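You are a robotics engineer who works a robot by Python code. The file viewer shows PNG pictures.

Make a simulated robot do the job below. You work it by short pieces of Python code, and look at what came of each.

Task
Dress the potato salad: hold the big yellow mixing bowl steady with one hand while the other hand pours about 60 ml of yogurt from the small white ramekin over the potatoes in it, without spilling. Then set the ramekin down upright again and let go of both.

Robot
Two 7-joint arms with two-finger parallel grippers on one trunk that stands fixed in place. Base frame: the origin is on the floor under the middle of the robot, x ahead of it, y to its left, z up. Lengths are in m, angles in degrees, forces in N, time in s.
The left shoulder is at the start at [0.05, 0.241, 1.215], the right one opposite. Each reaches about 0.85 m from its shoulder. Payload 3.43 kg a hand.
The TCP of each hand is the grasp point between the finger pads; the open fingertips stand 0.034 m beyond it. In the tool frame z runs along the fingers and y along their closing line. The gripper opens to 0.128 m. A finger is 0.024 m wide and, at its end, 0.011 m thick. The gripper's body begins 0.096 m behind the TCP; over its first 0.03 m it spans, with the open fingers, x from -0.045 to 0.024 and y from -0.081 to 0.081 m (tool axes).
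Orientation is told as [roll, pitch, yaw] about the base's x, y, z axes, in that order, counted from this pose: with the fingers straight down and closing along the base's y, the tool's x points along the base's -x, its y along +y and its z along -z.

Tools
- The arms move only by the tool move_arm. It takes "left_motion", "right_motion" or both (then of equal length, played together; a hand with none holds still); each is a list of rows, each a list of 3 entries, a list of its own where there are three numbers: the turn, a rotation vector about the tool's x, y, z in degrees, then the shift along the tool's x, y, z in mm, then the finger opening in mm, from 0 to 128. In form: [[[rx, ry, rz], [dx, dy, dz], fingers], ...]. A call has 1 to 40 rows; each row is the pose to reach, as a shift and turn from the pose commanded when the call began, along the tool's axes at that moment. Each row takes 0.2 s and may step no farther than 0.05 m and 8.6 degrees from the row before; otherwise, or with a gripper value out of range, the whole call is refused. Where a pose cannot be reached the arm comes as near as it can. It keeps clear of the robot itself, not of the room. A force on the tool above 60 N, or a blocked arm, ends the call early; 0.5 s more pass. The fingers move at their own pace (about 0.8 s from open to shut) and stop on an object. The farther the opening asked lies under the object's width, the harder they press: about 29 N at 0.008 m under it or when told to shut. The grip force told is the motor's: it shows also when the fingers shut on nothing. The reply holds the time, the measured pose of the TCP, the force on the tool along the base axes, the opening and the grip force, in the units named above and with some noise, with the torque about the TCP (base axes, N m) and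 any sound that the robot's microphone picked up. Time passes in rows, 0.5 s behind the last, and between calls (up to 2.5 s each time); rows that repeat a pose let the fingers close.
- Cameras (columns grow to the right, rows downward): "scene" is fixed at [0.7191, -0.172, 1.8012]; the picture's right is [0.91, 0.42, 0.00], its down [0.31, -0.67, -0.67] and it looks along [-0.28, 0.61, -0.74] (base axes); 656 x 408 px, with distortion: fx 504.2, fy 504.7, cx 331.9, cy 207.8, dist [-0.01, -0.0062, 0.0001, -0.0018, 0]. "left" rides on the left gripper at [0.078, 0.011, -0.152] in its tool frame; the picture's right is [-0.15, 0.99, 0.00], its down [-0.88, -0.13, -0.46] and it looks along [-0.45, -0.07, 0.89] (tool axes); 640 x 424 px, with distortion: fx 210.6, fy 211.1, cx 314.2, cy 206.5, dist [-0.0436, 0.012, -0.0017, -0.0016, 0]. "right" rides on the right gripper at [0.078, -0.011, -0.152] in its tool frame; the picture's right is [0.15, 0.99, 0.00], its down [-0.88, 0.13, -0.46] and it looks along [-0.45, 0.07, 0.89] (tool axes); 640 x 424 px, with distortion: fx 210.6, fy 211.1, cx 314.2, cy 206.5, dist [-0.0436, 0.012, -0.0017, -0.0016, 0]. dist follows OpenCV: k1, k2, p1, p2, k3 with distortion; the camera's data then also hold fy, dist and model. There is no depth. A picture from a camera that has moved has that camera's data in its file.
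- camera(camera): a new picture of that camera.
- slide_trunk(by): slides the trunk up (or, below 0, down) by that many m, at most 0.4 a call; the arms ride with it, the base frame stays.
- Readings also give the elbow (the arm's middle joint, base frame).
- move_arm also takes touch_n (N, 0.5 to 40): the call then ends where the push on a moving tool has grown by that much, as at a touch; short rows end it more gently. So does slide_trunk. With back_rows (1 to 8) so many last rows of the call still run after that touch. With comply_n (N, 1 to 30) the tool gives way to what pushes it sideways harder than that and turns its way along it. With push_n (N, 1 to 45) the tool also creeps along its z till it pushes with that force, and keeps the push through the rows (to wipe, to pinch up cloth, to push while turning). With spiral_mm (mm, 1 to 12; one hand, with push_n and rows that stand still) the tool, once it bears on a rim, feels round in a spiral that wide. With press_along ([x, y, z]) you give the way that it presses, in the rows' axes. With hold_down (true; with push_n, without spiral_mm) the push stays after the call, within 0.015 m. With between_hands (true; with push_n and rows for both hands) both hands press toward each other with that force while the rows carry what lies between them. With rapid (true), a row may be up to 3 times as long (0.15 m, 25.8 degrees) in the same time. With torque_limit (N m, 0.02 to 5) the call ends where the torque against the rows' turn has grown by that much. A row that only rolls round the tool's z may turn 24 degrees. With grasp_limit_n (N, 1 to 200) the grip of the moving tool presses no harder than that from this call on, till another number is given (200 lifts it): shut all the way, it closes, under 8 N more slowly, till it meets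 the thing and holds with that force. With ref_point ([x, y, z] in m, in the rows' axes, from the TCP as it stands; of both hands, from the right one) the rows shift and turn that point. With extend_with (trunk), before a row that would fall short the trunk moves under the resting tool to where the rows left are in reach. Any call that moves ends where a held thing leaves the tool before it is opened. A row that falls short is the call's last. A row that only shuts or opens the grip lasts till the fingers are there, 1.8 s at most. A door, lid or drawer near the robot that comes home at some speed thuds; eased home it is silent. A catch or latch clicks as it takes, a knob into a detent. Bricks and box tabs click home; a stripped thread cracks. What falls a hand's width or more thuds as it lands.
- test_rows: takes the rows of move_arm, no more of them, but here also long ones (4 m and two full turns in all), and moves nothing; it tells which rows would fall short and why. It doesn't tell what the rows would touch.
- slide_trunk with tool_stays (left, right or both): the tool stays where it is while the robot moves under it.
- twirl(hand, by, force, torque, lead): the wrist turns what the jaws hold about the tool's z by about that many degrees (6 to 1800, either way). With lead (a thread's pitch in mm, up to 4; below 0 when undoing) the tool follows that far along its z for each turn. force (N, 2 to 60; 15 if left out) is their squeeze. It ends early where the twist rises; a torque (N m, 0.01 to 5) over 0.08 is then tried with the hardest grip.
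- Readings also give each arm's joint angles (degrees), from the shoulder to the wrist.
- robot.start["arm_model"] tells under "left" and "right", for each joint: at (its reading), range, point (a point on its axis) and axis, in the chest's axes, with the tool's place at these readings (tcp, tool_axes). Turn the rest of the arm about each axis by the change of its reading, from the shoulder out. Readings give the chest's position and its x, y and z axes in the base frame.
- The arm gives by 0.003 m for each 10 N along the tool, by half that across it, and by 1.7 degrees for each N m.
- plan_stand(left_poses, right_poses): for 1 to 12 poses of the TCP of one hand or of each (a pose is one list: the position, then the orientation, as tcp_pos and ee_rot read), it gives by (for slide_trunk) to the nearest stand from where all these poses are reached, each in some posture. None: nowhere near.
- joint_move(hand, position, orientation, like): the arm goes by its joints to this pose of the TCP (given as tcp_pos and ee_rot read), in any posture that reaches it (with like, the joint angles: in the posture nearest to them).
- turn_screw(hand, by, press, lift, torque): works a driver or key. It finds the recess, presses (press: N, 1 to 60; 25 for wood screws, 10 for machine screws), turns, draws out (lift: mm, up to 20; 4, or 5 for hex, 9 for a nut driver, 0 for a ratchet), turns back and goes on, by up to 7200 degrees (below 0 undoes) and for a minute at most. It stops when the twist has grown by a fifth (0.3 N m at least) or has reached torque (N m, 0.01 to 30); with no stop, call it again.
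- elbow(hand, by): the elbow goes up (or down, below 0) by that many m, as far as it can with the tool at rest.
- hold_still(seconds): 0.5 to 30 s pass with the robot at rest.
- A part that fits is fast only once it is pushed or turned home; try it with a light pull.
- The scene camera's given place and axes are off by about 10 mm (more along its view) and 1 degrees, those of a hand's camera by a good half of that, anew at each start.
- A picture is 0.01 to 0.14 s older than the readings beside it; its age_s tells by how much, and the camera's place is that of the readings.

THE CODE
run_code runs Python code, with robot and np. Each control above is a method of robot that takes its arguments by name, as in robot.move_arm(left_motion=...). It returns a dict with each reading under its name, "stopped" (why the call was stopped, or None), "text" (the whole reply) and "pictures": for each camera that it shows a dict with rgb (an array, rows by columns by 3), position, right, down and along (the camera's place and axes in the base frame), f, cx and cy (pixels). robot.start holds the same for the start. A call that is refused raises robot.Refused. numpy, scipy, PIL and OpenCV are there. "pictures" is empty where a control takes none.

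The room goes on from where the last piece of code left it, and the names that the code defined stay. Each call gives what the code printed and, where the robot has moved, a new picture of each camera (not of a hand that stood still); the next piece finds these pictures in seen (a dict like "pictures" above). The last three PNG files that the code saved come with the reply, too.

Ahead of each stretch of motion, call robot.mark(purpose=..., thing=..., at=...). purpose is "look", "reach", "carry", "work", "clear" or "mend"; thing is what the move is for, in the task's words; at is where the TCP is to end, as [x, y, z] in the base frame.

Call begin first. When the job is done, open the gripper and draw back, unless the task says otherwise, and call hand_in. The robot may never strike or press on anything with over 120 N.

Request:
begin()

```text
The code runs in /workdir/runs/start0.
clock: 0.0
left_tcp_pos: [0.1721, 0.2524, 1.3611]
left_ee_rot: [0.0, 0.0, 0.0]
left_wrist_force: [0.4, -0.1, 0.2]
left_torque: [0.01, -0.02, 0.01]
left_gripper_width: 0.1281
left_finger_force: 0.2
left_joint angles: [20.8, 140.6, 37.4, 105.6, -16.4, 115.2, -136.5]
left_elbow: [-0.0226, 0.4275, 1.4517]
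right_tcp_pos: [0.3006, 0.0494, 1.2874]
right_ee_rot: [0.0, 0.0, 0.0]
right_wrist_force: [0.3, 0.0, 0.6]
right_torque: [0.01, 0.0, -0.01]
right_gripper_width: 0.1279
right_finger_force: 0.1
right_joint angles: [131.6, 2.1, -78.2, 80.1, -49.4, 106.7, -91.2]
right_elbow: [0.2771, -0.232, 1.4255]
trunk travel left (down, up): [-0.386, 0.015]
chest position: [-0.0002, -0.0003, 1.215]
chest axes: [[1.0, 0.0, 0.0], [0.0, 1.0, 0.0], [0.0, 0.0, 1.0]]
at 0 s; pictures: scene, right, left
```

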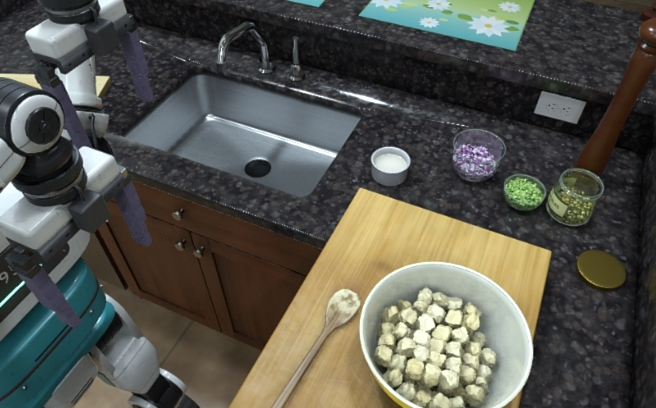

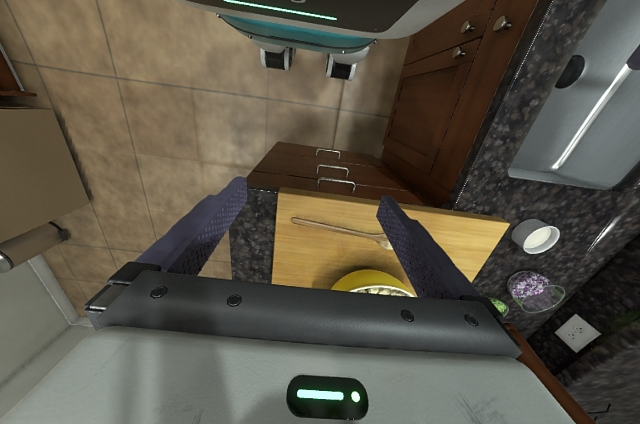

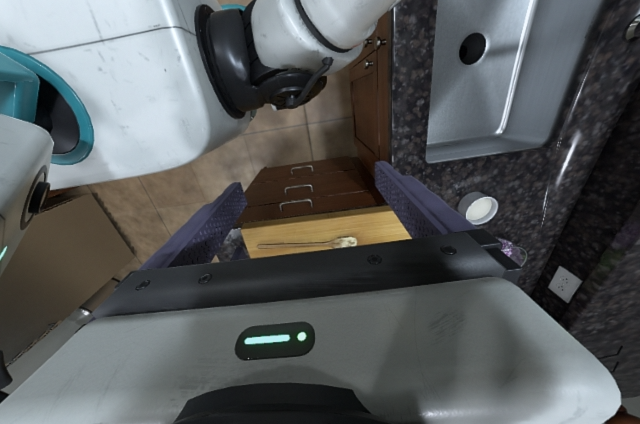

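```python
import numpy as np, cv2
from PIL import Image
s=robot.start
print(s.keys())
for k,v in s['pictures'].items():
    print(k,{a:(b if a!='rgb' else b.shape) for a,b in v.items()})
print(s['arm_model'])
for k,v in s['pictures'].items():
    im=Image.fromarray(v['rgb']); im=im.resize((im.width*2,im.height*2),Image.LANCZOS); im.save(f'{k}_big.png')
print([m for m in dir(robot) if not m.startswith('_')])
```

```text
dict_keys(['stopped', 'text', 'clock', 'left_tcp_pos', 'left_ee_rot', 'left_wrist_force', 'left_torque', 'left_gripper_width', 'left_finger_force', 'left_joint angles', 'left_elbow', 'right_tcp_pos', 'right_ee_rot', 'right_wrist_force', 'right_torque', 'right_gripper_width', 'right_finger_force', 'right_joint angles', 'right_elbow', 'trunk travel left (down, up)', 'chest position', 'chest axes', 'pictures', 'arm_model'])
scene {'position': array([ 0.7191, -0.172 ,  1.8012]), 'right': array([0.9072, 0.4208, 0.    ]), 'down': array([ 0.3128, -0.6744, -0.6689]), 'along': array([-0.2814,  0.6068, -0.7434]), 'f': 504.2, 'cx': 331.9, 'cy': 207.8, 'fy': 504.7, 'dist': array([-0.01  , -0.0062,  0.0001, -0.0018,  0.    ]), 'model': 'radial', 'age_s': 0.085, 'rgb': (408, 656, 3)}
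right {'position': array([0.2234, 0.0385, 1.4394]), 'right': array([-1.454e-01,  9.894e-01, -8.000e-04]), 'down': array([0.8803, 0.1297, 0.4563]), 'along': array([ 0.4516,  0.0656, -0.8898]), 'f': 210.6, 'cx': 314.2, 'cy': 206.5, 'fy': 211.1, 'dist': array([-0.0436,  0.012 , -0.0017, -0.0016,  0.    ]), 'model': 'radial', 'age_s': 0.082, 'rgb': (424, 640, 3)}
left {'position': array([0.0945, 0.2637, 1.5126]), 'right': array([1.466e-01, 9.892e-01, 7.000e-04]), 'down': array([ 0.8803, -0.1309,  0.4559]), 'along': array([ 0.4511, -0.0662, -0.89  ]), 'f': 210.6, 'cx': 314.2, 'cy': 206.5, 'fy': 211.1, 'dist': array([-0.0436,  0.012 , -0.0017, -0.0016,  0.    ]), 'model': 'radial', 'age_s': 0.083, 'rgb': (424, 640, 3)}
{'left': {'at': [20.81, 140.56, 37.39, 105.59, -16.43, 115.16, -136.55], 'range': [[-66.0, 170.0], [-23.0, 147.0], [-147.0, 147.0], [2.0, 144.0], [-164.0, 164.0], [-115.0, 115.0], [-172.0, 172.0]], 'point': [[0.05, 0.1768, 0.0], [0.05, 0.2412, 0.0], [0.0245, 0.3002, 0.0671], [-0.023, 0.4287, 0.2367], [0.0381, 0.3786, 0.2948], [0.1721, 0.2517, 0.3816], [0.1721, 0.2517, 0.3266]], 'axis': [[0.0, -1.0, 0.0], [0.9347, 0.0, 0.3553], [0.2744, -0.6352, -0.7219], [0.7469, 0.6136, -0.256], [-0.6571, 0.6224, -0.4252], [0.6877, 0.726, 0.0], [0.0, 0.0, 1.0]], 'slides': [False, False, False, False, False, False, False], 'tcp': [0.1721, 0.2517, 0.1456], 'tool_axes': [[-1.0, -0.0001, 0.0], [-0.0001, 1.0, 0.0], [0.0, 0.0, -1.0]]}, 'right': {'at': [131.64, 2.1, -78.21, 80.13, -49.39, 106.69, -91.22], 'range': [[-66.0, 170.0], [-23.0, 147.0], [-147.0, 147.0], [2.0, 144.0], [-164.0, 164.0], [-115.0, 115.0], [-172.0, 172.0]], 'point': [[0.05, -0.1767, 0.0], [0.05, -0.2411, 0.0], [0.1195, -0.2446, 0.0617], [0.2794, -0.2329, 0.2094], [0.2964, -0.1451, 0.2494], [0.3007, 0.0502, 0.3081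], [0.3007, 0.0503, 0.2531]], 'axis': [[0.0, -1.0, 0.0], [0.6644, 0.0, -0.7474], [0.7469, -0.0366, 0.664], [-0.656, -0.2041, 0.7267], [0.0207, 0.9575, 0.2877], [-0.9998, 0.0218, -0.0007], [0.0007, 0.0004, -1.0]], 'slides': [False, False, False, False, False, False, False], 'tcp': [0.3008, 0.0503, 0.0721], 'tool_axes': [[-1.0, 0.0006, -0.0007], [0.0006, 1.0, 0.0004], [0.0007, 0.0004, -1.0]]}}
['Refused', 'start']
at 0 s; pictures: scene_big.png, right_big.png, left_big.png
```

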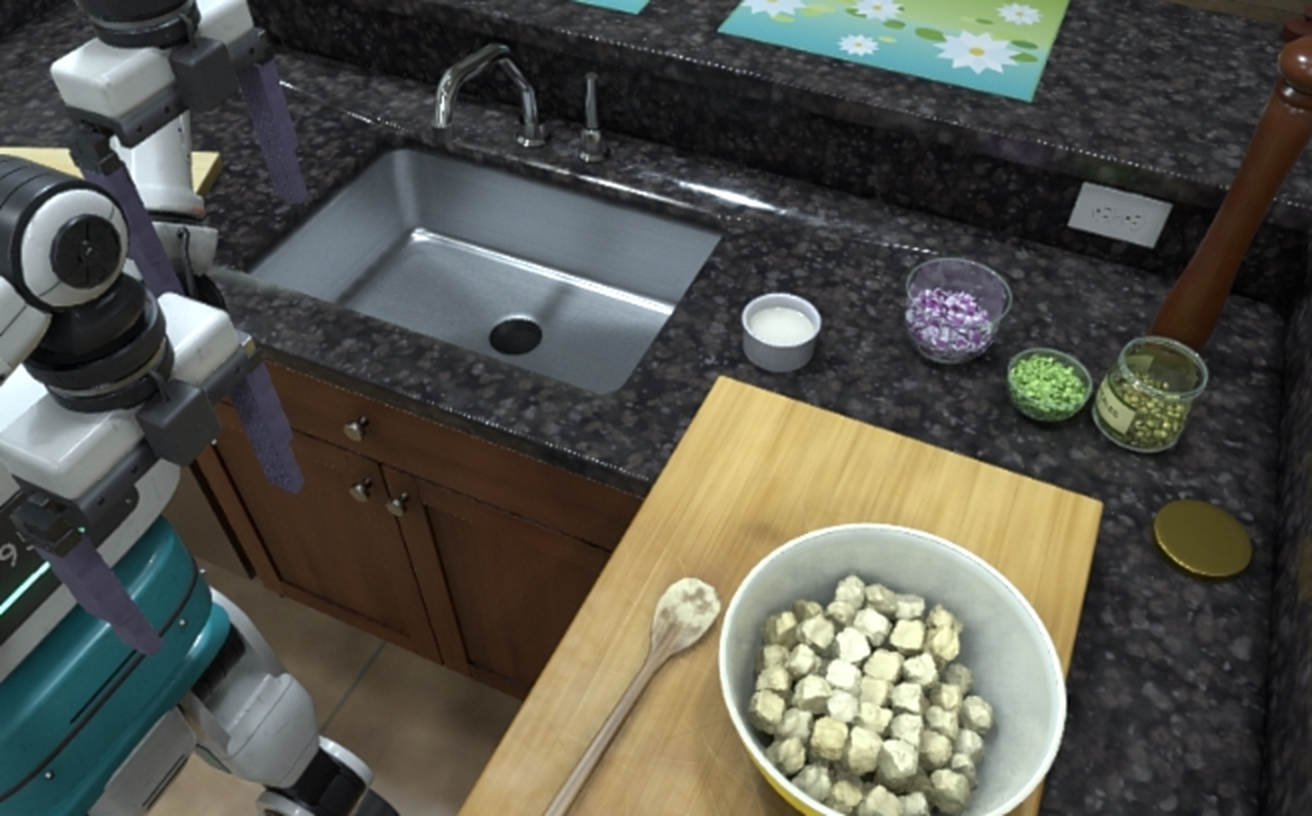

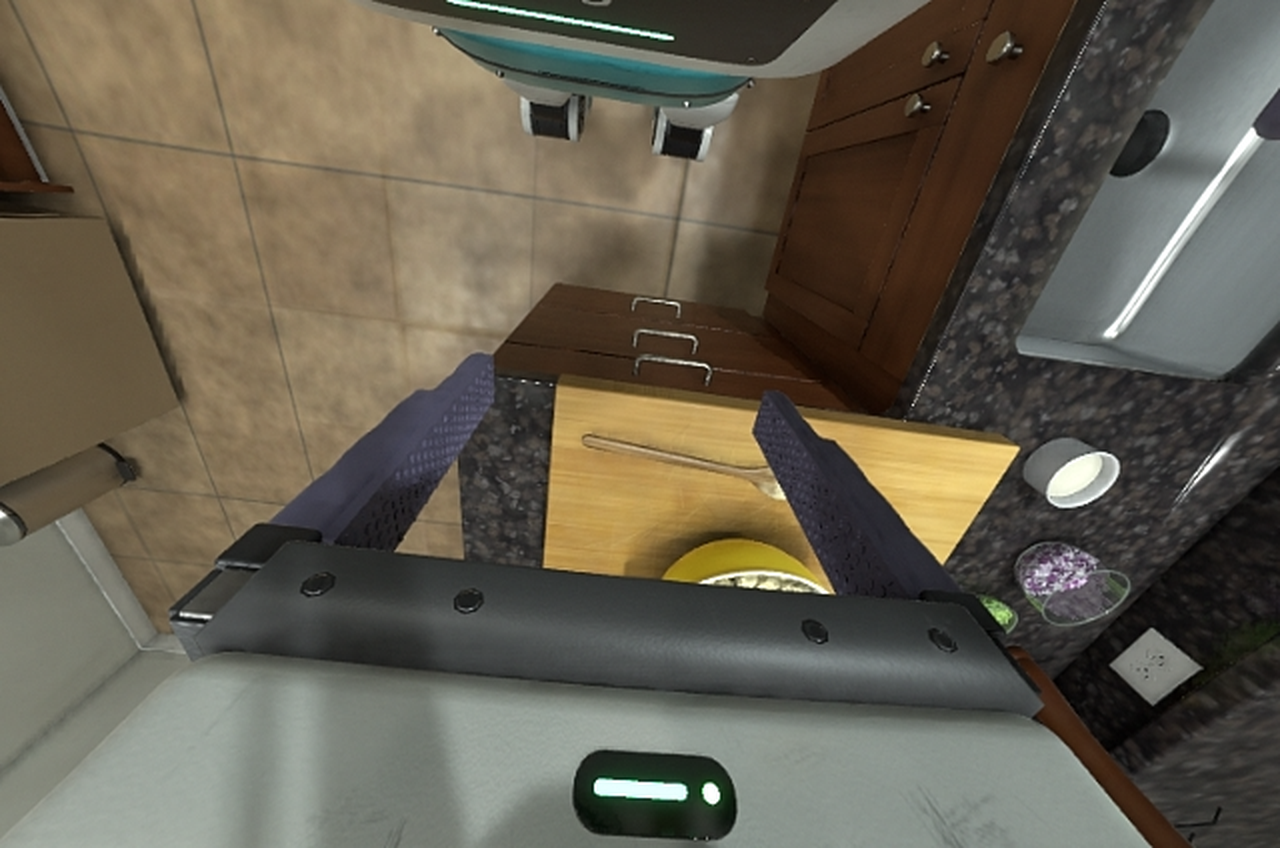

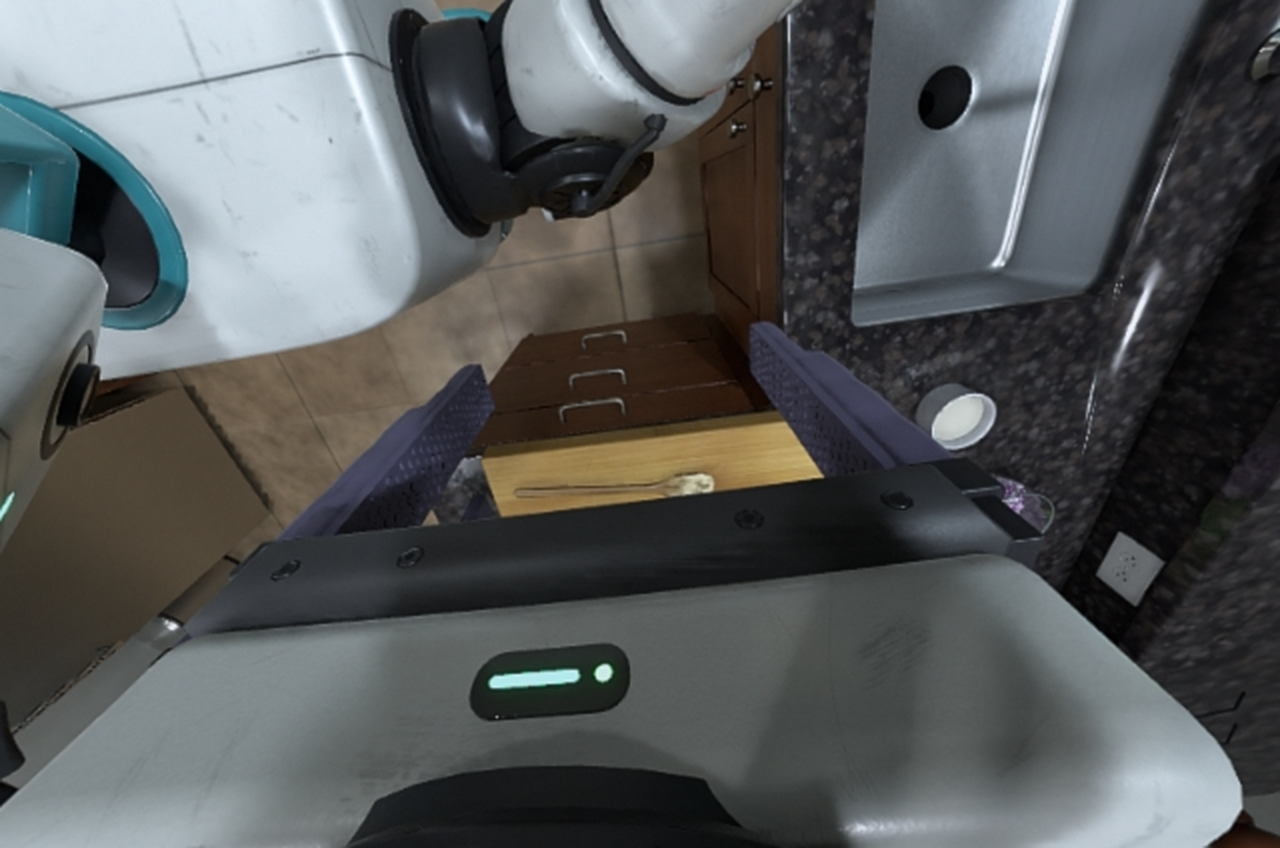

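```python
from scipy.spatial.transform import Rotation as Rot
from scipy.optimize import least_squares
def Kof(c): return np.array([[c['f'],0,c['cx']],[0,c.get('fy',c['f']),c['cy']],[0,0,1.]])
def Rof(c): return np.stack([c['right'],c['down'],c['along']],1)
def ray(c,uv):
    p=cv2.undistortPoints(np.array(uv,float).reshape(-1,1,2),Kof(c),np.array(c['dist'],float)).reshape(-1,2)
    d=np.c_[p,np.ones(len(p))]@Rof(c).T
    d/=np.linalg.norm(d,axis=1)[:,None]
    return d if len(d)>1 else d[0]
def proj(c,P):
    P=np.array(P,float).reshape(-1,3)
    Q=(P-c['position'])@Rof(c)
    uv,_=cv2.projectPoints(Q,np.zeros(3),np.zeros(3),Kof(c),np.array(c['dist'],float))
    return uv.reshape(-1,2)
def tri(obs):
    A=np.zeros((3,3));b=np.zeros(3)
    for c,uv in obs:
        d=ray(c,uv);M=np.eye(3)-np.outer(d,d);A+=M;b+=M@c['position']
    P=np.linalg.solve(A,b)
    return P,[np.round(proj(c,P)[0]-uv,1) for c,uv in obs]
def onz(c,uv,z):
    d=ray(c,uv);return c['position']+d*((z-c['position'][2])/d[...,2])[...,None]
def crop(c,box,sc,name,pts=None):
    x0,y0,x1,y1=box
    im=cv2.resize(c['rgb'][y0:y1,x0:x1],None,fx=sc,fy=sc,interpolation=cv2.INTER_CUBIC)
    im=np.ascontiguousarray(im)
    if pts is not None:
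        for p in pts:
            cv2.circle(im,(int(round((p[0]-x0+.5)*sc-.5)),int(round((p[1]-y0+.5)*sc-.5))),1,(255,0,0),-1)
    Image.fromarray(im).save(name)
P0=s['pictures'];S,Rc,Lc=P0['scene'],P0['right'],P0['left']
print('ramekin rim centre',tri([(S,(390.5,160)),(Rc,(541.5,239.5)),(Lc,(481.5,210))]))
print('board corner',tri([(S,(360.3,188)),(Rc,(509.5,222.5))]))
print('board corner near right',tri([(Rc,(278,192)),(Lc,(241.5,228))]))
print('outlet',tri([(S,(559.5,107)),(Rc,(577,333)),(Lc,(564.5,284))]))
print('drain',tri([(S,(257.5,167.5)),(Lc,(472,48.5))]))
print('spoon tip',tri([(Rc,(291,220)),(Lc,(257,246))]))
crop(S,(355,130,425,200),12,'a.png')
crop(Rc,(500,205,570,275),12,'b.png')
crop(Lc,(445,175,515,245),12,'c.png')
```

```text
ramekin rim centre (array([0.46519798, 0.72187079, 0.96654882]), [array([ 0.9, -2.8]), array([-2.1, -3.2]), array([-0.6,  2. ])])
board corner (array([0.4345327 , 0.59881805, 0.96702074]), [array([ 0.2, -2.2]), array([-2.4, -0.4])])
board corner near right (array([ 0.44330145, -0.02661238,  0.93071969]), [array([-0.7, -3.6]), array([1.3, 2.6])])
outlet (array([0.80747524, 1.07343252, 0.99727494]), [array([ 0.5, -3. ]), array([-3. , -3.1]), array([-0.3,  1.4])])
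drain (array([0.01815401, 0.7852499 , 0.70234308]), [array([ 0.7, -0.8]), array([-1.1, -0.2])])
spoon tip (array([0.50204058, 0.01686649, 0.96188872]), [array([-0.4, -4.1]), array([1. , 3.1])])
at 0 s; pictures: a.png, b.png, c.png
```

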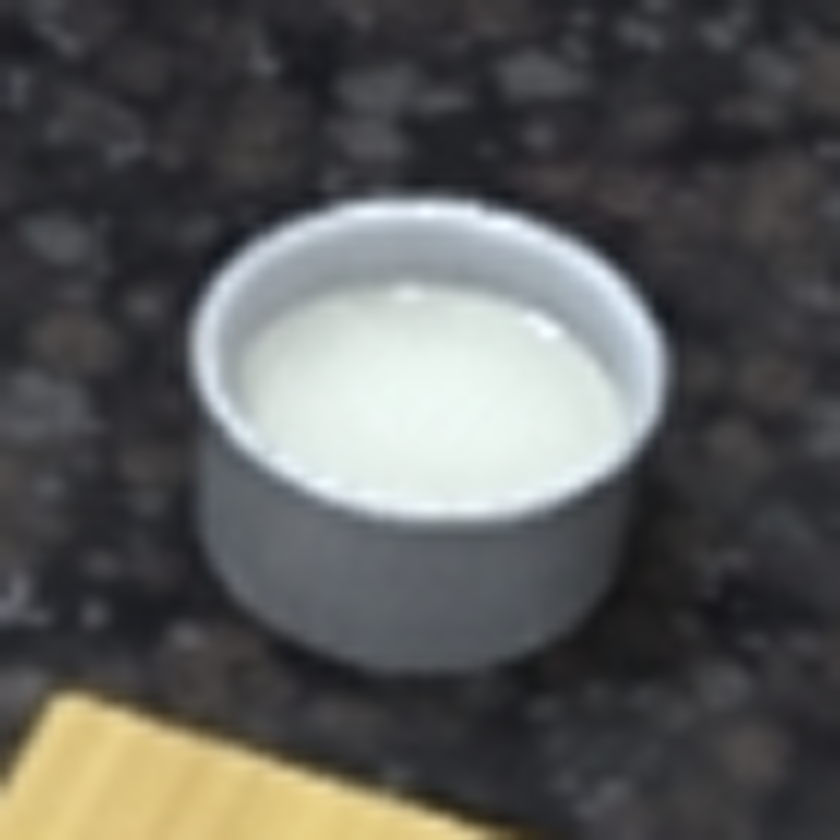

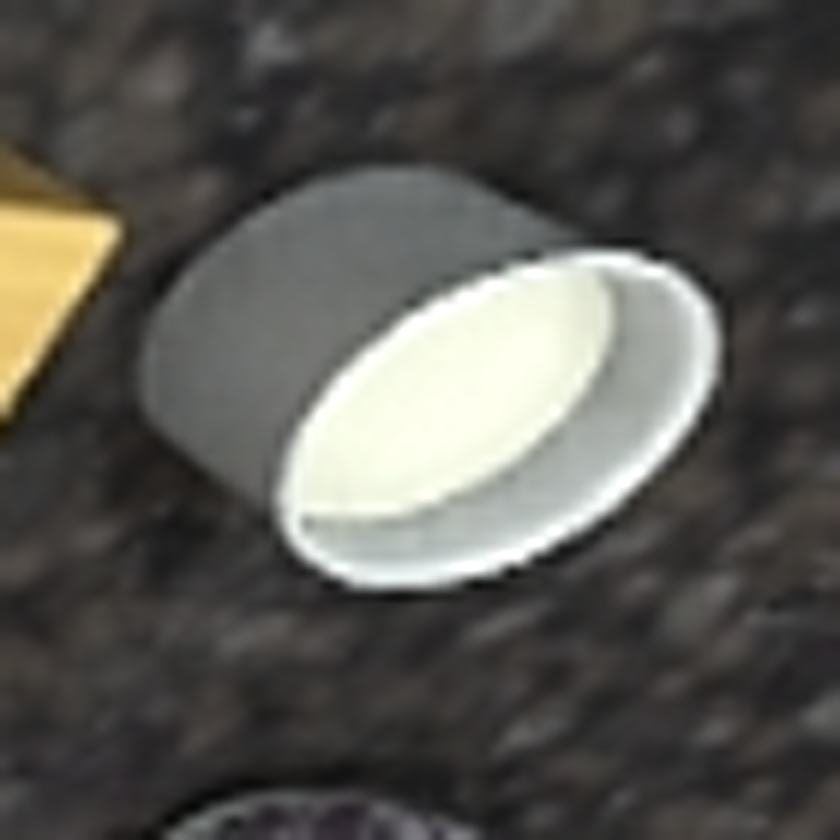

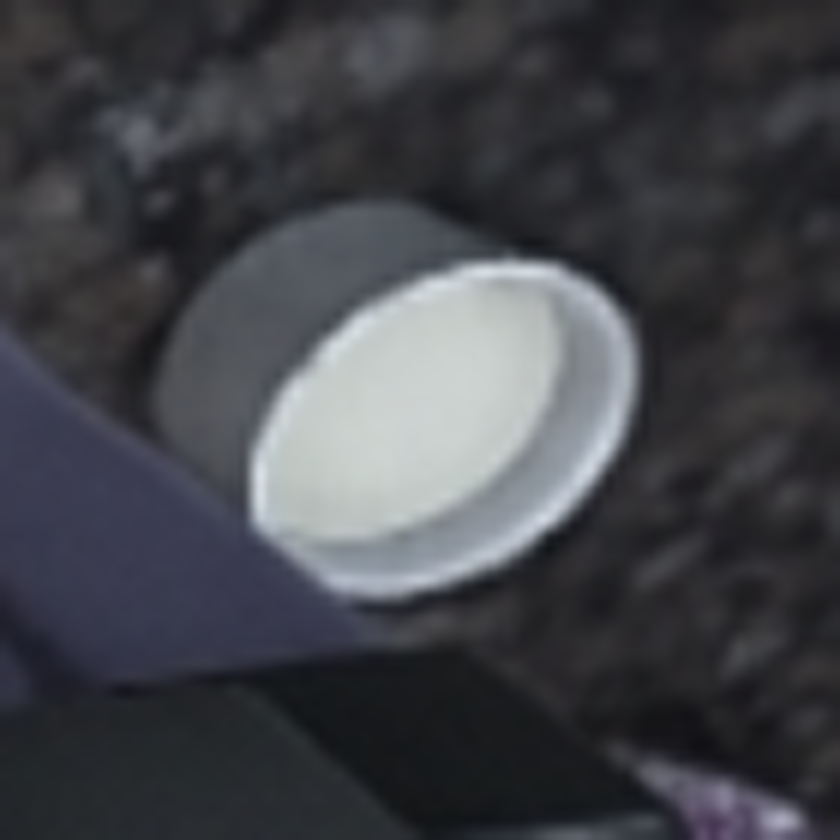

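```python
crop(S,(340,240,560,408),6,'a.png')
crop(Rc,(265,170,445,310),7,'b.png')
crop(Lc,(230,150,430,270),6,'c.png')
```

```text
at 0 s; pictures: a.png, b.png, c.png
```

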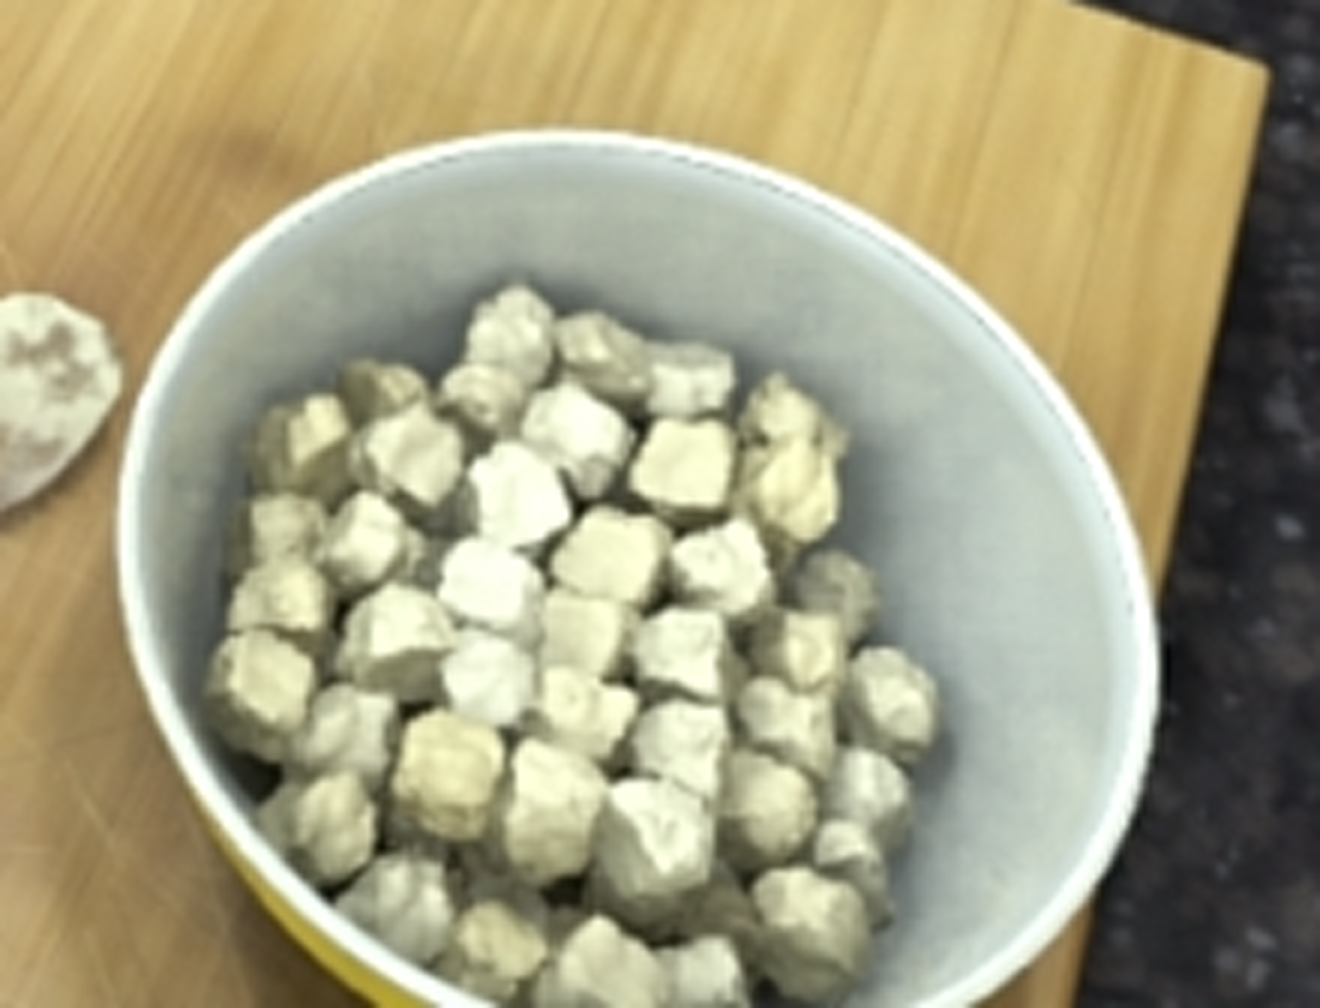

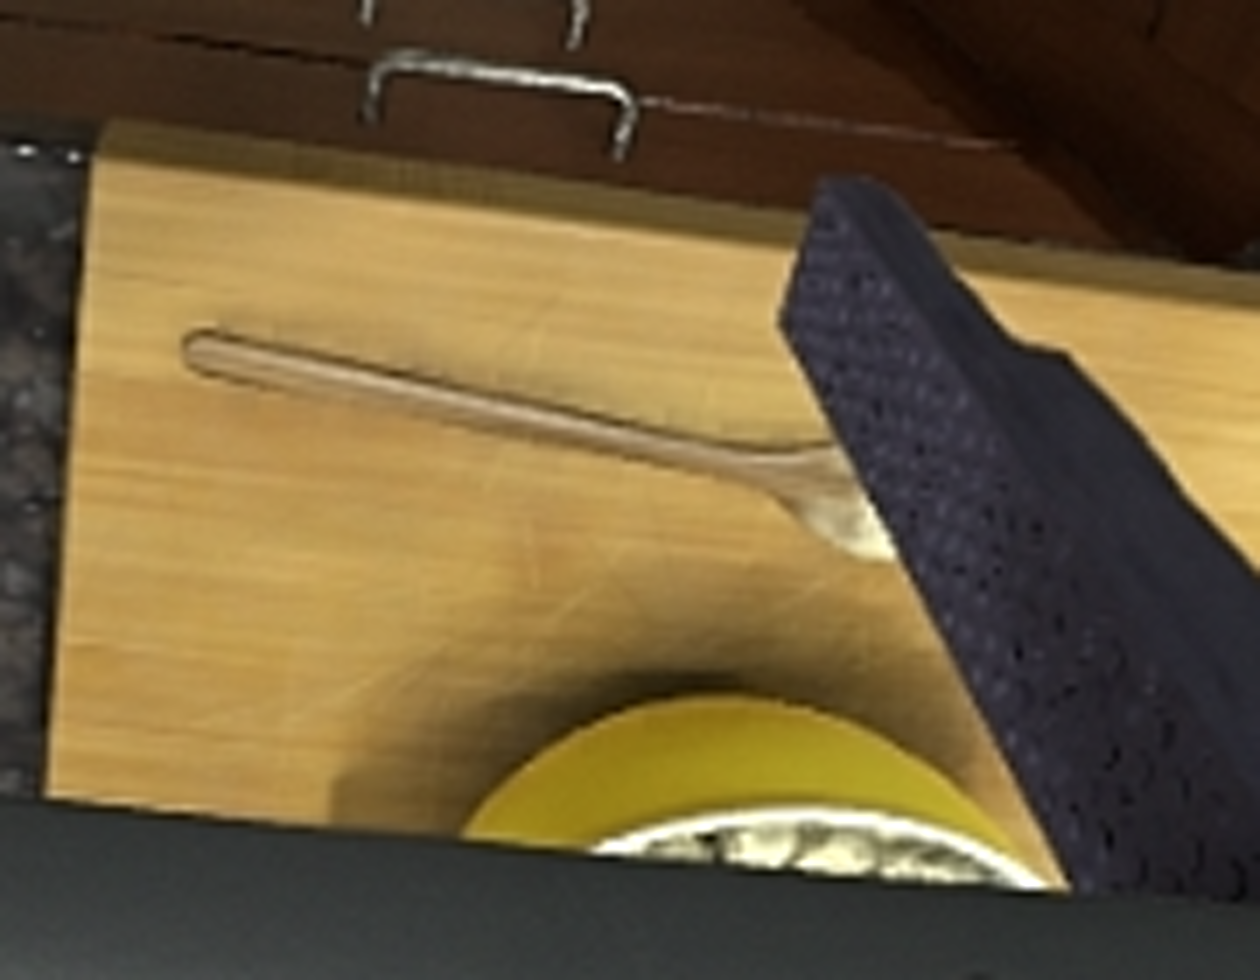

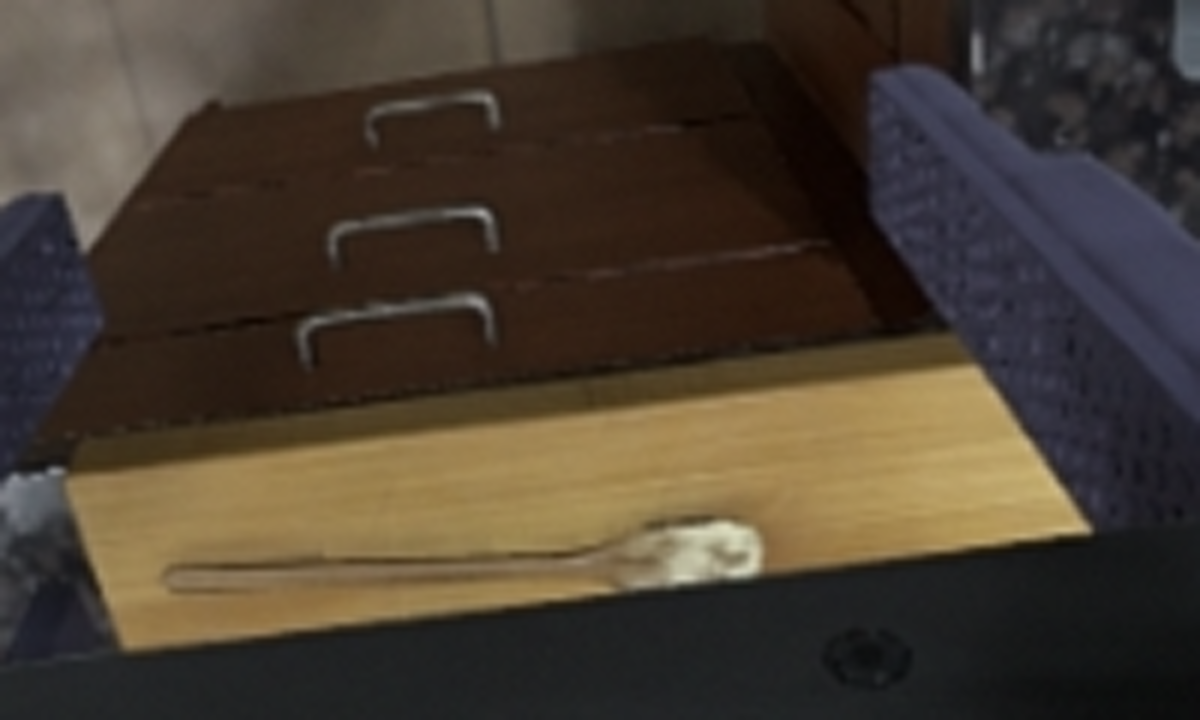

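```python
def uc(box,sc,pts): return (np.array(pts,float)+.5)/sc-.5+np.array(box[:2])
def corr(c,d):
    c2=dict(c);R=Rof(c)
    U,_,Vt=np.linalg.svd(R);R=U@Vt
    c2['position']=c['position']+R@d[3:6]
    R2=R@Rot.from_rotvec(d[:3]).as_matrix()
    c2['right'],c2['down'],c2['along']=R2.T
    return c2
def circ(C,r,n=180):
    t=np.linspace(0,2*np.pi,n+1);return np.array(C)+np.c_[r*np.cos(t),r*np.sin(t),0*t]
def cdist(poly,pts):
    a=poly[:-1];b=poly[1:];ab=b-a
    out=[]
    for p in pts:
        t=np.clip(((p-a)*ab).sum(1)/(ab*ab).sum(1),0,1)
        q=a+ab*t[:,None];d=np.linalg.norm(q-p,axis=1);i=d.argmin()
        sg=np.sign(ab[i,0]*(p-a[i])[1]-ab[i,1]*(p-a[i])[0])
        out.append(d[i]*sg)
    return np.array(out)
views={'S':('scene',S),'R':('right',Rc),'L':('left',Lc)}
bR=(265,170);bL=(230,150);bS=(340,240)
pts_obs={
 'bcNL':[('S',uc((355,130),12,[(62,688)])[0]),('R',uc((500,205),12,[(126,217)])[0])],
 'bcNR':[('R',uc(bR,7,[(94,155)])[0]),('L',uc(bL,6,[(66,478)])[0])],
 'bcFL':[('S',uc(bS,6,[(1271,66)])[0])],
 'spoon':[('R',uc(bR,7,[(183,349)])[0]),('L',uc(bL,6,[(165,579)])[0])],
 'h1':[('R',uc(bR,7,[(370,120)])[0]),('L',uc(bL,6,[(310,367)])[0])],
 'h2':[('R',uc(bR,7,[(619,158)])[0]),('L',uc(bL,6,[(494,344)])[0])],
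 'h3':[('R',uc(bR,7,[(367,24)])[0]),('L',uc(bL,6,[(337,267)])[0])],
 'h4':[('R',uc(bR,7,[(573,49)])[0]),('L',uc(bL,6,[(496,250)])[0])],
 'outlet':[('S',(559.7,107)),('R',(577.3,333)),('L',(564.5,284.3))],
 'drain':[('S',(257.7,167.5)),('L',(472,48.5))],
 'knob1':[('S',(176.3,215.7)),('R',(500,23.3)),('L',(377.5,42))],
 'knob3':[('S',(197.2,253.5)),('R',(455.3,52.3)),('L',(366,63.7))],
 'knob2':[('S',(178.7,246.3)),('R',(465,27))],
}
circ_obs={
 'ram':[('S',uc((355,130),12,[(189,350),(215,283),(300,220),(410,197),(520,214),(620,277),(668,370),(640,445),(560,503),(455,522),(340,503),(235,440)])),
        ('R',uc((500,205),12,[(277,505),(310,415),(400,325),(500,270),(600,249),(690,280),(721,345),(690,430),(600,520),(500,572),(400,591),(310,565)])),
        ('L',uc((445,175),12,[(250,490),(280,405),(350,325),(440,272),(520,257),(600,287),(639,365),(610,460),(540,540),(450,585),(370,599)]))],
 'bowl':[('S',uc(bS,6,[(117,520),(140,395),(220,263),(350,170),(560,127),(750,160),(920,250),(1060,390),(1135,540),(1160,670),(1130,820),(1050,930),(950,1003),(420,990),(300,910),(190,780),(130,640)])),
         ('R',uc(bR,7,[(590,848),(660,825),(740,811),(820,807),(900,815),(980,843),(1045,883)]))],
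}
pn=list(pts_obs)
def init_pt(n):
    o=pts_obs[n]
    if len(o)>1: return tri([(views[v][1],np.array(uv)) for v,uv in o])[0]
    return onz(views[o[0][0]][1],o[0][1],0.95)
ci={'scene':0,'right':1,'left':2}
def unpack(x):
    d=x[:18].reshape(3,6);P=dict(zip(pn,x[18:18+3*len(pn)].reshape(-1,3)));C=dict(zip(circ_obs,x[18+3*len(pn):].reshape(-1,4)));return d,P,C
def res(x):
    d,P,C=unpack(x);r=[]
    V={k:corr(c,d[ci[n]]) for k,(n,c) in views.items()}
    r+=list(d[0,:3]/np.radians(.7))+list(d[0,3:]/np.array([.007,.007,.012]))
    for i in (1,2): r+=list(d[i,:3]/np.radians(.45))+list(d[i,3:]/np.array([.004,.004,.006]))
    for n in pn:
        for v,uv in pts_obs[n]: r+=list((proj(V[v],P[n])[0]-uv)/.5)
    for n in circ_obs:
        for v,uv in circ_obs[n]: r+=list(cdist(proj(V[v],circ(C[n][:3],C[n][3])),uv)/.5)
    r+=[(P['bcNL'][2]-P['bcNR'][2])/.0005,(P['bcNL'][2]-P['bcFL'][2])/.0005, np.dot(P['bcNL']-P['bcNR'],P['bcNL']-P['bcFL'])/.0005]
    return np.array(r)
x0=np.r_[np.zeros(18),np.concatenate([init_pt(n) for n in pn]),[.465,.722,.966,.047],[.69,.23,1.1,.125]]
sol=least_squares(res,x0,x_scale=.01,loss='soft_l1')
D,Pts,Cir=unpack(sol.x)
np.set_printoptions(precision=4,suppress=True,linewidth=160)
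print(sol.cost,np.degrees(D[:,:3]),D[:,3:]);print(Pts);print(Cir)
cov=np.linalg.inv(sol.jac.T@sol.jac);print(np.sqrt(np.diag(cov))[-8:])
print(np.round(res(sol.x),1))
```

```text
13.978418782284692 [[ 0.2447  0.2382 -0.2444]
 [ 0.3685 -0.1182  0.143 ]
 [-0.1552  0.1033 -0.2249]] [[ 0.0021 -0.0002 -0.0005]
 [ 0.0005 -0.0069  0.0001]
 [ 0.      0.0044 -0.0004]]
{'bcNL': array([0.4323, 0.6188, 0.9516]), 'bcNR': array([ 0.4322, -0.0228,  0.9516]), 'bcFL': array([0.8756, 0.6186, 0.9516]), 'spoon': array([0.5001, 0.0161, 0.9613]), 'h1': array([0.4624, 0.0829, 0.8017]), 'h2': array([0.466 , 0.202 , 0.7965]), 'h3': array([0.4634, 0.0829, 0.6487]), 'h4': array([0.4661, 0.2016, 0.6412]), 'outlet': array([0.8146, 1.0889, 0.9914]), 'drain': array([0.0234, 0.7883, 0.7052]), 'knob1': array([-0.0181,  0.4585,  0.7989]), 'knob3': array([0.0144, 0.4574, 0.6489]), 'knob2': array([-0.0495,  0.4574,  0.649 ])}
{'ram': array([0.4679, 0.7276, 0.9646, 0.0487]), 'bowl': array([0.7214, 0.2665, 1.0733, 0.1371])}
[0.0066 0.0106 0.0109 0.0008 0.0077 0.0047 0.0085 0.0023]
[ 0.3  0.3 -0.3  0.3 -0.  -0.   0.8 -0.3  0.3  0.1 -1.7  0.  -0.3  0.2 -0.5  0.   1.1 -0.1 -0.1  0.3  0.2  0.1  0.1  0.4 -0.2 -0.6  0.  -0.1 -0.1 -0.4  0.2
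  0.5  0.   0.  -0.  -0.  -0.  -0.2  0.1  0.2 -0.2 -1.1  0.5  1.2  0.1  0.3 -0.1 -0.3 -0.1 -0.4 -0.5  0.6  0.1 -0.6 -0.6  0.7  0.9  0.3  0.2 -1.5 -0.8 -0.
 -0.1 -0.2  0.1  0.5  1.1  0.3 -0.6 -0.2  0.1 -0.3 -0.3 -0.1  0.6 -0.3 -0.2  0.4  0.5 -0.3  0.  -0.3  0.2  0.2  0.  -0.   0.3 -0.3 -0.3  0.2  0.5 -0.5 -0.2
 -0.1  0.2  0.3  0.2 -0.  -0.1 -0.8 -0.5  0.3  0.8 -0.1 -0.2 -0.3  0.2 -0.2  0.  -0.5 -0.5 -0.   0.5  0.5  0.1 -0.7 -0.6 -0.2  1.8  1.9 -0.5 -1.6 -0.3  0.7
  0.5  0.1  0.   0.1 -0.1  0.2  0.4 -0.4 -0.2 -0.   0.   0. ]
at 0 s; pictures: none, as the robot has not moved
```

```python
V={k:corr(c,D[ci[n]]) for k,(n,c) in views.items()}
C=Cir['ram']
def fit_zr(obs,z0,r0):
    f=lambda x:np.concatenate([cdist(proj(V[v],circ([C[0],C[1],x[0]],x[1])),uv) for v,uv in obs])
    so=least_squares(f,[z0,r0],x_scale=.01);return so.x,np.round(so.fun,1)
aS,aR,aL=(355,130),(500,205),(445,175)
print('bottom',fit_zr([('S',uc(aS,12,[(200,520),(240,600),(320,650),(420,673),(520,660),(600,605),(627,550)])),('R',uc(aR,12,[(140,385),(175,295),(260,210),(350,170),(420,167)])),('L',uc(aL,12,[(155,400),(195,300),(280,225),(380,200)]))],.912,.045))
print('liquid',fit_zr([('S',uc(aS,12,[(240,385),(275,328),(340,292),(410,282),(490,292),(570,335),(622,400)])),('R',uc(aR,12,[(310,514),(380,518),(460,490),(540,430),(600,360),(612,305)])),('L',uc(aL,12,[(300,535),(370,538),(450,497),(520,435),(560,360),(548,300)]))],.945,.043))
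print('inner',fit_zr([('S',uc(aS,12,[(215,350),(300,240),(410,218),(520,235),(645,370),(455,497),(340,480)])),('R',uc(aR,12,[(300,500),(400,348),(600,268),(698,345),(590,500),(400,570)]))],.965,.045))
B=Cir['bowl']
# bowl silhouette: for each silhouette ray, radius as function of height; profile is the lower envelope
zs=np.linspace(B[2],0.955,13)
for v,uvs in [('S',uc(bS,6,[(205,815),(240,875),(300,945),(370,1003)])),('R',uc(bR,7,[(468,832),(520,775),(600,722),(680,697),(760,697),(850,722),(930,770),(1010,838)]))]:
    for uv in uvs:
        print(v,np.round([1000*np.linalg.norm(onz(V[v],uv,z)[:2]-B[:2]) for z in zs],0))
print(zs)
for n,uv,z in [('onion',(479,148),.99),('green',(524,188),.955),('jar',(581,184),1.01),('lid',(601,269),.92),('mill',(587,170),.92),('sinkcorner',(306,196),.912),('sinkcorner2',(360,117),.912),('tap',(266,70),.912),('potato mid',(436,352),1.02)]:
    print(n,onz(V['S'],uv,z))
print('spout',tri([(V['S'],(220,66))]+[(V['L'],(633,27))]))
```

```text
bottom (array([0.9187, 0.0453]), array([-0.4, -0.2, -0.1,  0.2,  0.3,  0.1,  0.2, -0.2, -0.4,  0.1,  0.2, -0.2,  0.1, -0. ,  0.2,  0. ]))
liquid (array([0.9469, 0.0411]), array([-1. , -0.3,  0.2,  0.4,  0.6,  0.4,  0.6, -0.1,  0.1, -0.1, -0.6, -0. ,  0.2,  0.1,  0.1, -0.7, -0.6,  0.2,  0.4]))
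inner (array([0.9646, 0.0433]), array([ 0.3, -0. , -0.1,  0.1,  0.3, -0.4, -0.2,  0.2, -0.4,  0.4,  0.1, -0.5, -0.2]))
S [139. 136. 133. 130. 127. 125. 122. 120. 117. 115. 113. 111. 109.]
S [142. 139. 135. 132. 129. 126. 122. 119. 116. 114. 111. 108. 105.]
S [144. 141. 137. 133. 130. 126. 123. 119. 115. 112. 109. 105. 102.]
S [146. 142. 138. 134. 130. 127. 123. 119. 115. 111. 107. 104. 100.]
R [169. 161. 152. 144. 136. 129. 122. 116. 111. 106. 103. 101. 100.]
R [181. 172. 162. 153. 144. 135. 126. 118. 110. 102.  95.  89.  83.]
R [191. 181. 171. 162. 152. 142. 133. 123. 113. 104.  95.  85.  76.]
R [193. 184. 174. 164. 154. 145. 135. 125. 116. 106.  96.  86.  77.]
R [189. 179. 169. 160. 150. 141. 132. 122. 113. 105.  96.  87.  79.]
R [177. 168. 158. 150. 141. 133. 125. 117. 110. 104.  98.  94.  90.]
R [160. 152. 144. 137. 130. 124. 119. 115. 112. 110. 110. 110. 112.]
R [144. 138. 134. 130. 128. 127. 128. 129. 132. 136. 142. 148. 154.]
[1.0733 1.0634 1.0536 1.0437 1.0338 1.024  1.0141 1.0043 0.9944 0.9846 0.9747 0.9649 0.955 ]
onion [0.6581 0.8316 0.99  ]
green [0.787 0.779 0.955]
jar [0.8968 0.785  1.01  ]
lid [0.9866 0.6424 0.92  ]
mill [0.925  0.9535 0.92  ]
sinkcorner [0.3125 0.5716 0.912 ]
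sinkcorner2 [0.3113 0.9144 0.912 ]
tap [-0.0506  1.0084  0.912 ]
potato mid [0.7203 0.254  1.02  ]
spout (array([0.0771, 0.6392, 1.1882]), [array([ 1.9, -7.2]), array([-25.9,   6.1])])
at 0 s; pictures: none, as the robot has not moved
```

```python
AM=s['arm_model'];CH=np.array([0,0,1.215])
R0=np.diag([-1.,1,-1])
def R_of_rpy(e): return Rot.from_euler('xyz',e,degrees=True).as_matrix()@R0
def rpy_of_R(R): return Rot.from_matrix(R@R0.T).as_euler('xyz',degrees=True)
def rv(ax,deg): ax=np.array(ax,float);return Rot.from_rotvec(ax/np.linalg.norm(ax)*np.radians(deg)).as_matrix()
def fk(h,q,full=False,ch=CH):
    m=AM[h];R=np.eye(3);t=np.zeros(3);pts=[]
    for i in range(7):
        p=np.array(m['point'][i]);Ri=rv(m['axis'][i],q[i]-m['at'][i])
        pts.append(R@p+t+ch)
        t=R@(p-Ri@p)+t;R=R@Ri
    P=R@np.array(m['tcp'])+t+ch;Rt=R@np.array(m['tool_axes']).T
    return (P,Rt,pts) if full else (P,Rt)
def ik(h,P,R,q0,w=2e-5,ch=CH):
    rg=np.array(AM[h]['range']);q0=np.clip(q0,rg[:,0]+.1,rg[:,1]-.1)
    def f(q):
        p,r=fk(h,q,ch=ch);return np.r_[p-P,.3*Rot.from_matrix(r@R.T).as_rotvec(),w*(q-q0)]
    so=least_squares(f,q0,bounds=(rg[:,0],rg[:,1]),x_scale=10)
    return so.x,np.linalg.norm(so.fun[:6])
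def Rhand(head,pitch):
    h,p=np.radians([head,pitch])
    z=np.array([np.cos(h)*np.cos(p),np.sin(h)*np.cos(p),-np.sin(p)])
    x=np.array([np.cos(h)*np.sin(p),np.sin(h)*np.sin(p),np.cos(p)])
    return np.stack([x,np.cross(z,x),z],1)
def hv(a): return np.array([np.cos(np.radians(a)),np.sin(np.radians(a)),0])
SH={'left':np.array([.05,.2412,1.215]),'right':np.array([.05,-.2412,1.215])}
def wd(h,P,R): return np.linalg.norm(P-.236*R[:,2]-SH[h])
def bowl_pose(B,az,lean,flare=13,depth=.004):
    n=hv(az);t=hv(az+90)
    R=rv(t,flare)@Rhand(az+90,90-lean)
    up=rv(t,flare)@np.array([0,0,1.])
    return B[:3]+n*(B[3]-.0025)-up*depth,R
for az in (-130,-115,-100,-90):
    for lean in (35,45,55):
        P,R=bowl_pose(B,az,lean)
        q,e=ik('right',P,R,np.array([90,0,-40,50,0,50,0.]))
        print(az,lean,P,round(wd('right',P,R),3),np.round(q),round(e,4),fk('right',q,True)[2][3])
for head in (10,25,40):
    for pitch in (28,35,42):
        R=Rhand(head,pitch);P=np.array([C[0],C[1],.943])-.01*R[:,2]
        q,e=ik('left',P,R,np.array([40,50,0,80,0,30,0.]))
        print(head,pitch,round(wd('left',P,R),3),np.round(q),round(e,4),fk('left',q,True)[2][3])
```

```text
-130 35 [0.6355 0.1641 1.0694] 0.647 [  95.  -23.  -90.   41. -123.   84.  108.] 0.0512 [ 0.3265 -0.1015  1.24  ]
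-130 45 [0.6355 0.1641 1.0694] 0.65 [  92.  -23.  -90.   46. -135.   88.  112.] 0.0607 [ 0.3274 -0.1015  1.2257]
-130 55 [0.6355 0.1641 1.0694] 0.657 [  88.  -23.  -90.   50. -147.   93.  114.] 0.0723 [ 0.3275 -0.1015  1.2068]
-115 35 [0.6649 0.1454 1.0694] 0.624 [  95.  -23.  -90.   34. -120.   74.   89.] 0.0239 [ 0.3266 -0.1015  1.2385]
-115 45 [0.6649 0.1454 1.0694] 0.616 [  92.  -23.  -90.   39. -134.   77.   97.] 0.0239 [ 0.3274 -0.1015  1.2244]
-115 55 [0.6649 0.1454 1.0694] 0.614 [  88.  -23.  -90.   44. -148.   81.  103.] 0.028 [ 0.3274 -0.1015  1.2053]
-100 35 [0.6982 0.1349 1.0694] 0.622 [  95.  -23.  -90.   24. -111.   63.   66.] 0.0137 [ 0.3267 -0.1015  1.2372]
-100 45 [0.6982 0.1349 1.0694] 0.603 [  92.  -23.  -91.   30. -126.   63.   77.] 0.0024 [ 0.3274 -0.1015  1.2261]
-100 55 [0.6982 0.1349 1.0694] 0.591 [  97.  -23. -111.   37. -123.   59.   95.] 0.0 [ 0.3271 -0.1027  1.2398]
-90 35 [0.7214 0.1328 1.0694] 0.631 [  94.  -23.  -91.   17. -102.   57.   48.] 0.0183 [ 0.3269 -0.1015  1.2352]
-90 45 [0.7214 0.1328 1.0694] 0.607 [  95.  -23. -103.   22. -105.   51.   61.] 0.0003 [ 0.3272 -0.102   1.2337]
-90 55 [0.7214 0.1328 1.0694] 0.589 [ 100.  -20. -121.   39. -111.   45.   88.] 0.0 [ 0.3334 -0.1202  1.2554]
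10 28 0.517 [  30.   96.  -71.   72.   41.   19. -121.] 0.0001 [0.0492 0.5515 1.2296]
10 35 0.519 [ 28.  96. -63.  71.  -0.  16. -81.] 0.0001 [0.0503 0.5513 1.2337]
10 42 0.524 [ 13.  96. -45.  69. -31.  21. -51.] 0.0 [0.0592 0.5509 1.2382]
25 28 0.479 [ 11.  99. -54.  84. -43. -14. -25.] 0.0 [0.0554 0.5499 1.2495]
25 35 0.483 [ -5. 103. -39.  83. -26.  -7. -37.] 0.0 [0.0708 0.546  1.2714]
25 42 0.492 [  9.  99. -42.  80. -96.  13.  26.] 0.0001 [0.0591 0.5494 1.2529]
40 28 0.456 [ -5.  98. -35.  91.  -1. -31. -60.] 0.0 [0.0691 0.5498 1.2454]
40 35 0.463 [-28. 112. -23.  89.   5. -23. -46.] 0.0 [0.1187 0.5311 1.3031]
40 42 0.474 [  18.   95.  -43.   86. -132.   31.   67.] 0.0001 [0.0601 0.5513 1.231 ]
at 0 s; pictures: none, as the robot has not moved
```

```python
def pour_pose(lip,head,phi,tilt,pitch=35,rim_t=None,rr=.048):
    R=Rhand(head,pitch)
    if rim_t is None: rim_t=R.T@(np.array([0,0,.0215]))+np.array([0,0,.01])
    lip_t=rim_t+R.T@hv(head+phi)*rr
    R2=rv(hv(head+phi+90),tilt)@R
    return lip-R2@lip_t,R2
lip=np.array([.71,.28,1.13])
for head,phi in [(-20,0),(-40,0),(-55,0),(-30,-25),(-45,-20)]:
    q=np.array([60,60,-40,60,0,30,-40.])
    for tilt in (0,30,50,70):
        P,R=pour_pose(lip,head,phi,tilt)
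        q,e=ik('left',P,R,q)
        print(head,phi,tilt,round(wd('left',P,R),3),np.round(q),round(e,4),fk('left',q,True)[2][3])
```

```text
-20 0 0 0.445 [  72.   59.  -60.   94. -110.   52.   14.] 0.0 [0.2177 0.4992 1.1723]
-20 0 30 0.541 [  93.   39.  -65.   63. -102.   90.    2.] 0.0 [0.3027 0.4207 1.236 ]
-20 0 50 0.626 [ 106.    9.  -73.    8. -106.  102.  -22.] 0.0116 [0.3453 0.2723 1.3063]
-20 0 70 0.712 [107.   6. -91.   7. -95. 112. -21.] 0.0821 [0.3471 0.2532 1.305 ]
-40 0 0 0.511 [ 83.  59. -73.  74. -70.  51. -33.] 0.0 [0.2276 0.4956 1.1995]
-40 0 30 0.576 [103.  37. -84.  47. -80.  85. -29.] 0.0 [0.3035 0.411  1.2734]
-40 0 50 0.64 [107.  11. -95.   8. -83. 100. -43.] 0.0225 [0.3446 0.2816 1.3049]
-40 0 70 0.707 [ 108.    5. -110.    7.  -80.  108.  -42.] 0.0776 [0.3474 0.2493 1.3046]
-55 0 0 0.572 [ 87.  48. -74.  49. -54.  68. -62.] 0.0 [0.27   0.4604 1.2085]
-55 0 30 0.611 [104.  21. -90.  11. -70.  93. -62.] 0.0002 [0.3374 0.3343 1.2873]
-55 0 50 0.654 [ 107.   12. -102.    7.  -76.   99.  -59.] 0.0338 [0.3443 0.2865 1.3035]
-55 0 70 0.702 [ 108.    5. -110.    7.  -83.  106.  -57.] 0.073 [0.3475 0.2473 1.3042]
-30 -25 0 0.493 [ 82.  60. -71.  80. -84.  47. -15.] 0.0 [0.2227 0.4988 1.1967]
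-30 -25 30 0.538 [100.  43. -82.  64. -95.  78. -14.] 0.0 [0.287  0.4366 1.2616]
-30 -25 50 0.584 [ 107.   24.  -89.   42. -100.   92.  -23.] 0.0 [0.3288 0.3502 1.2983]
-30 -25 70 0.635 [ 106.    0.  -99.    8. -106.   98.  -42.] 0.0183 [0.3482 0.2227 1.3   ]
-45 -20 0 0.547 [ 86.  53. -75.  61. -61.  57. -47.] 0.0 [0.2502 0.4786 1.205 ]
-45 -20 30 0.571 [104.  39. -89.  49. -80.  78. -39.] 0.0 [0.2973 0.419  1.2762]
-45 -20 50 0.601 [109.  20. -97.  28. -88.  90. -45.] 0.0 [0.3332 0.3292 1.3075]
-45 -20 70 0.637 [ 107.    2. -106.    8.  -95.   96.  -55.] 0.02 [0.3478 0.232  1.3028]
at 0 s; pictures: none, as the robot has not moved
```

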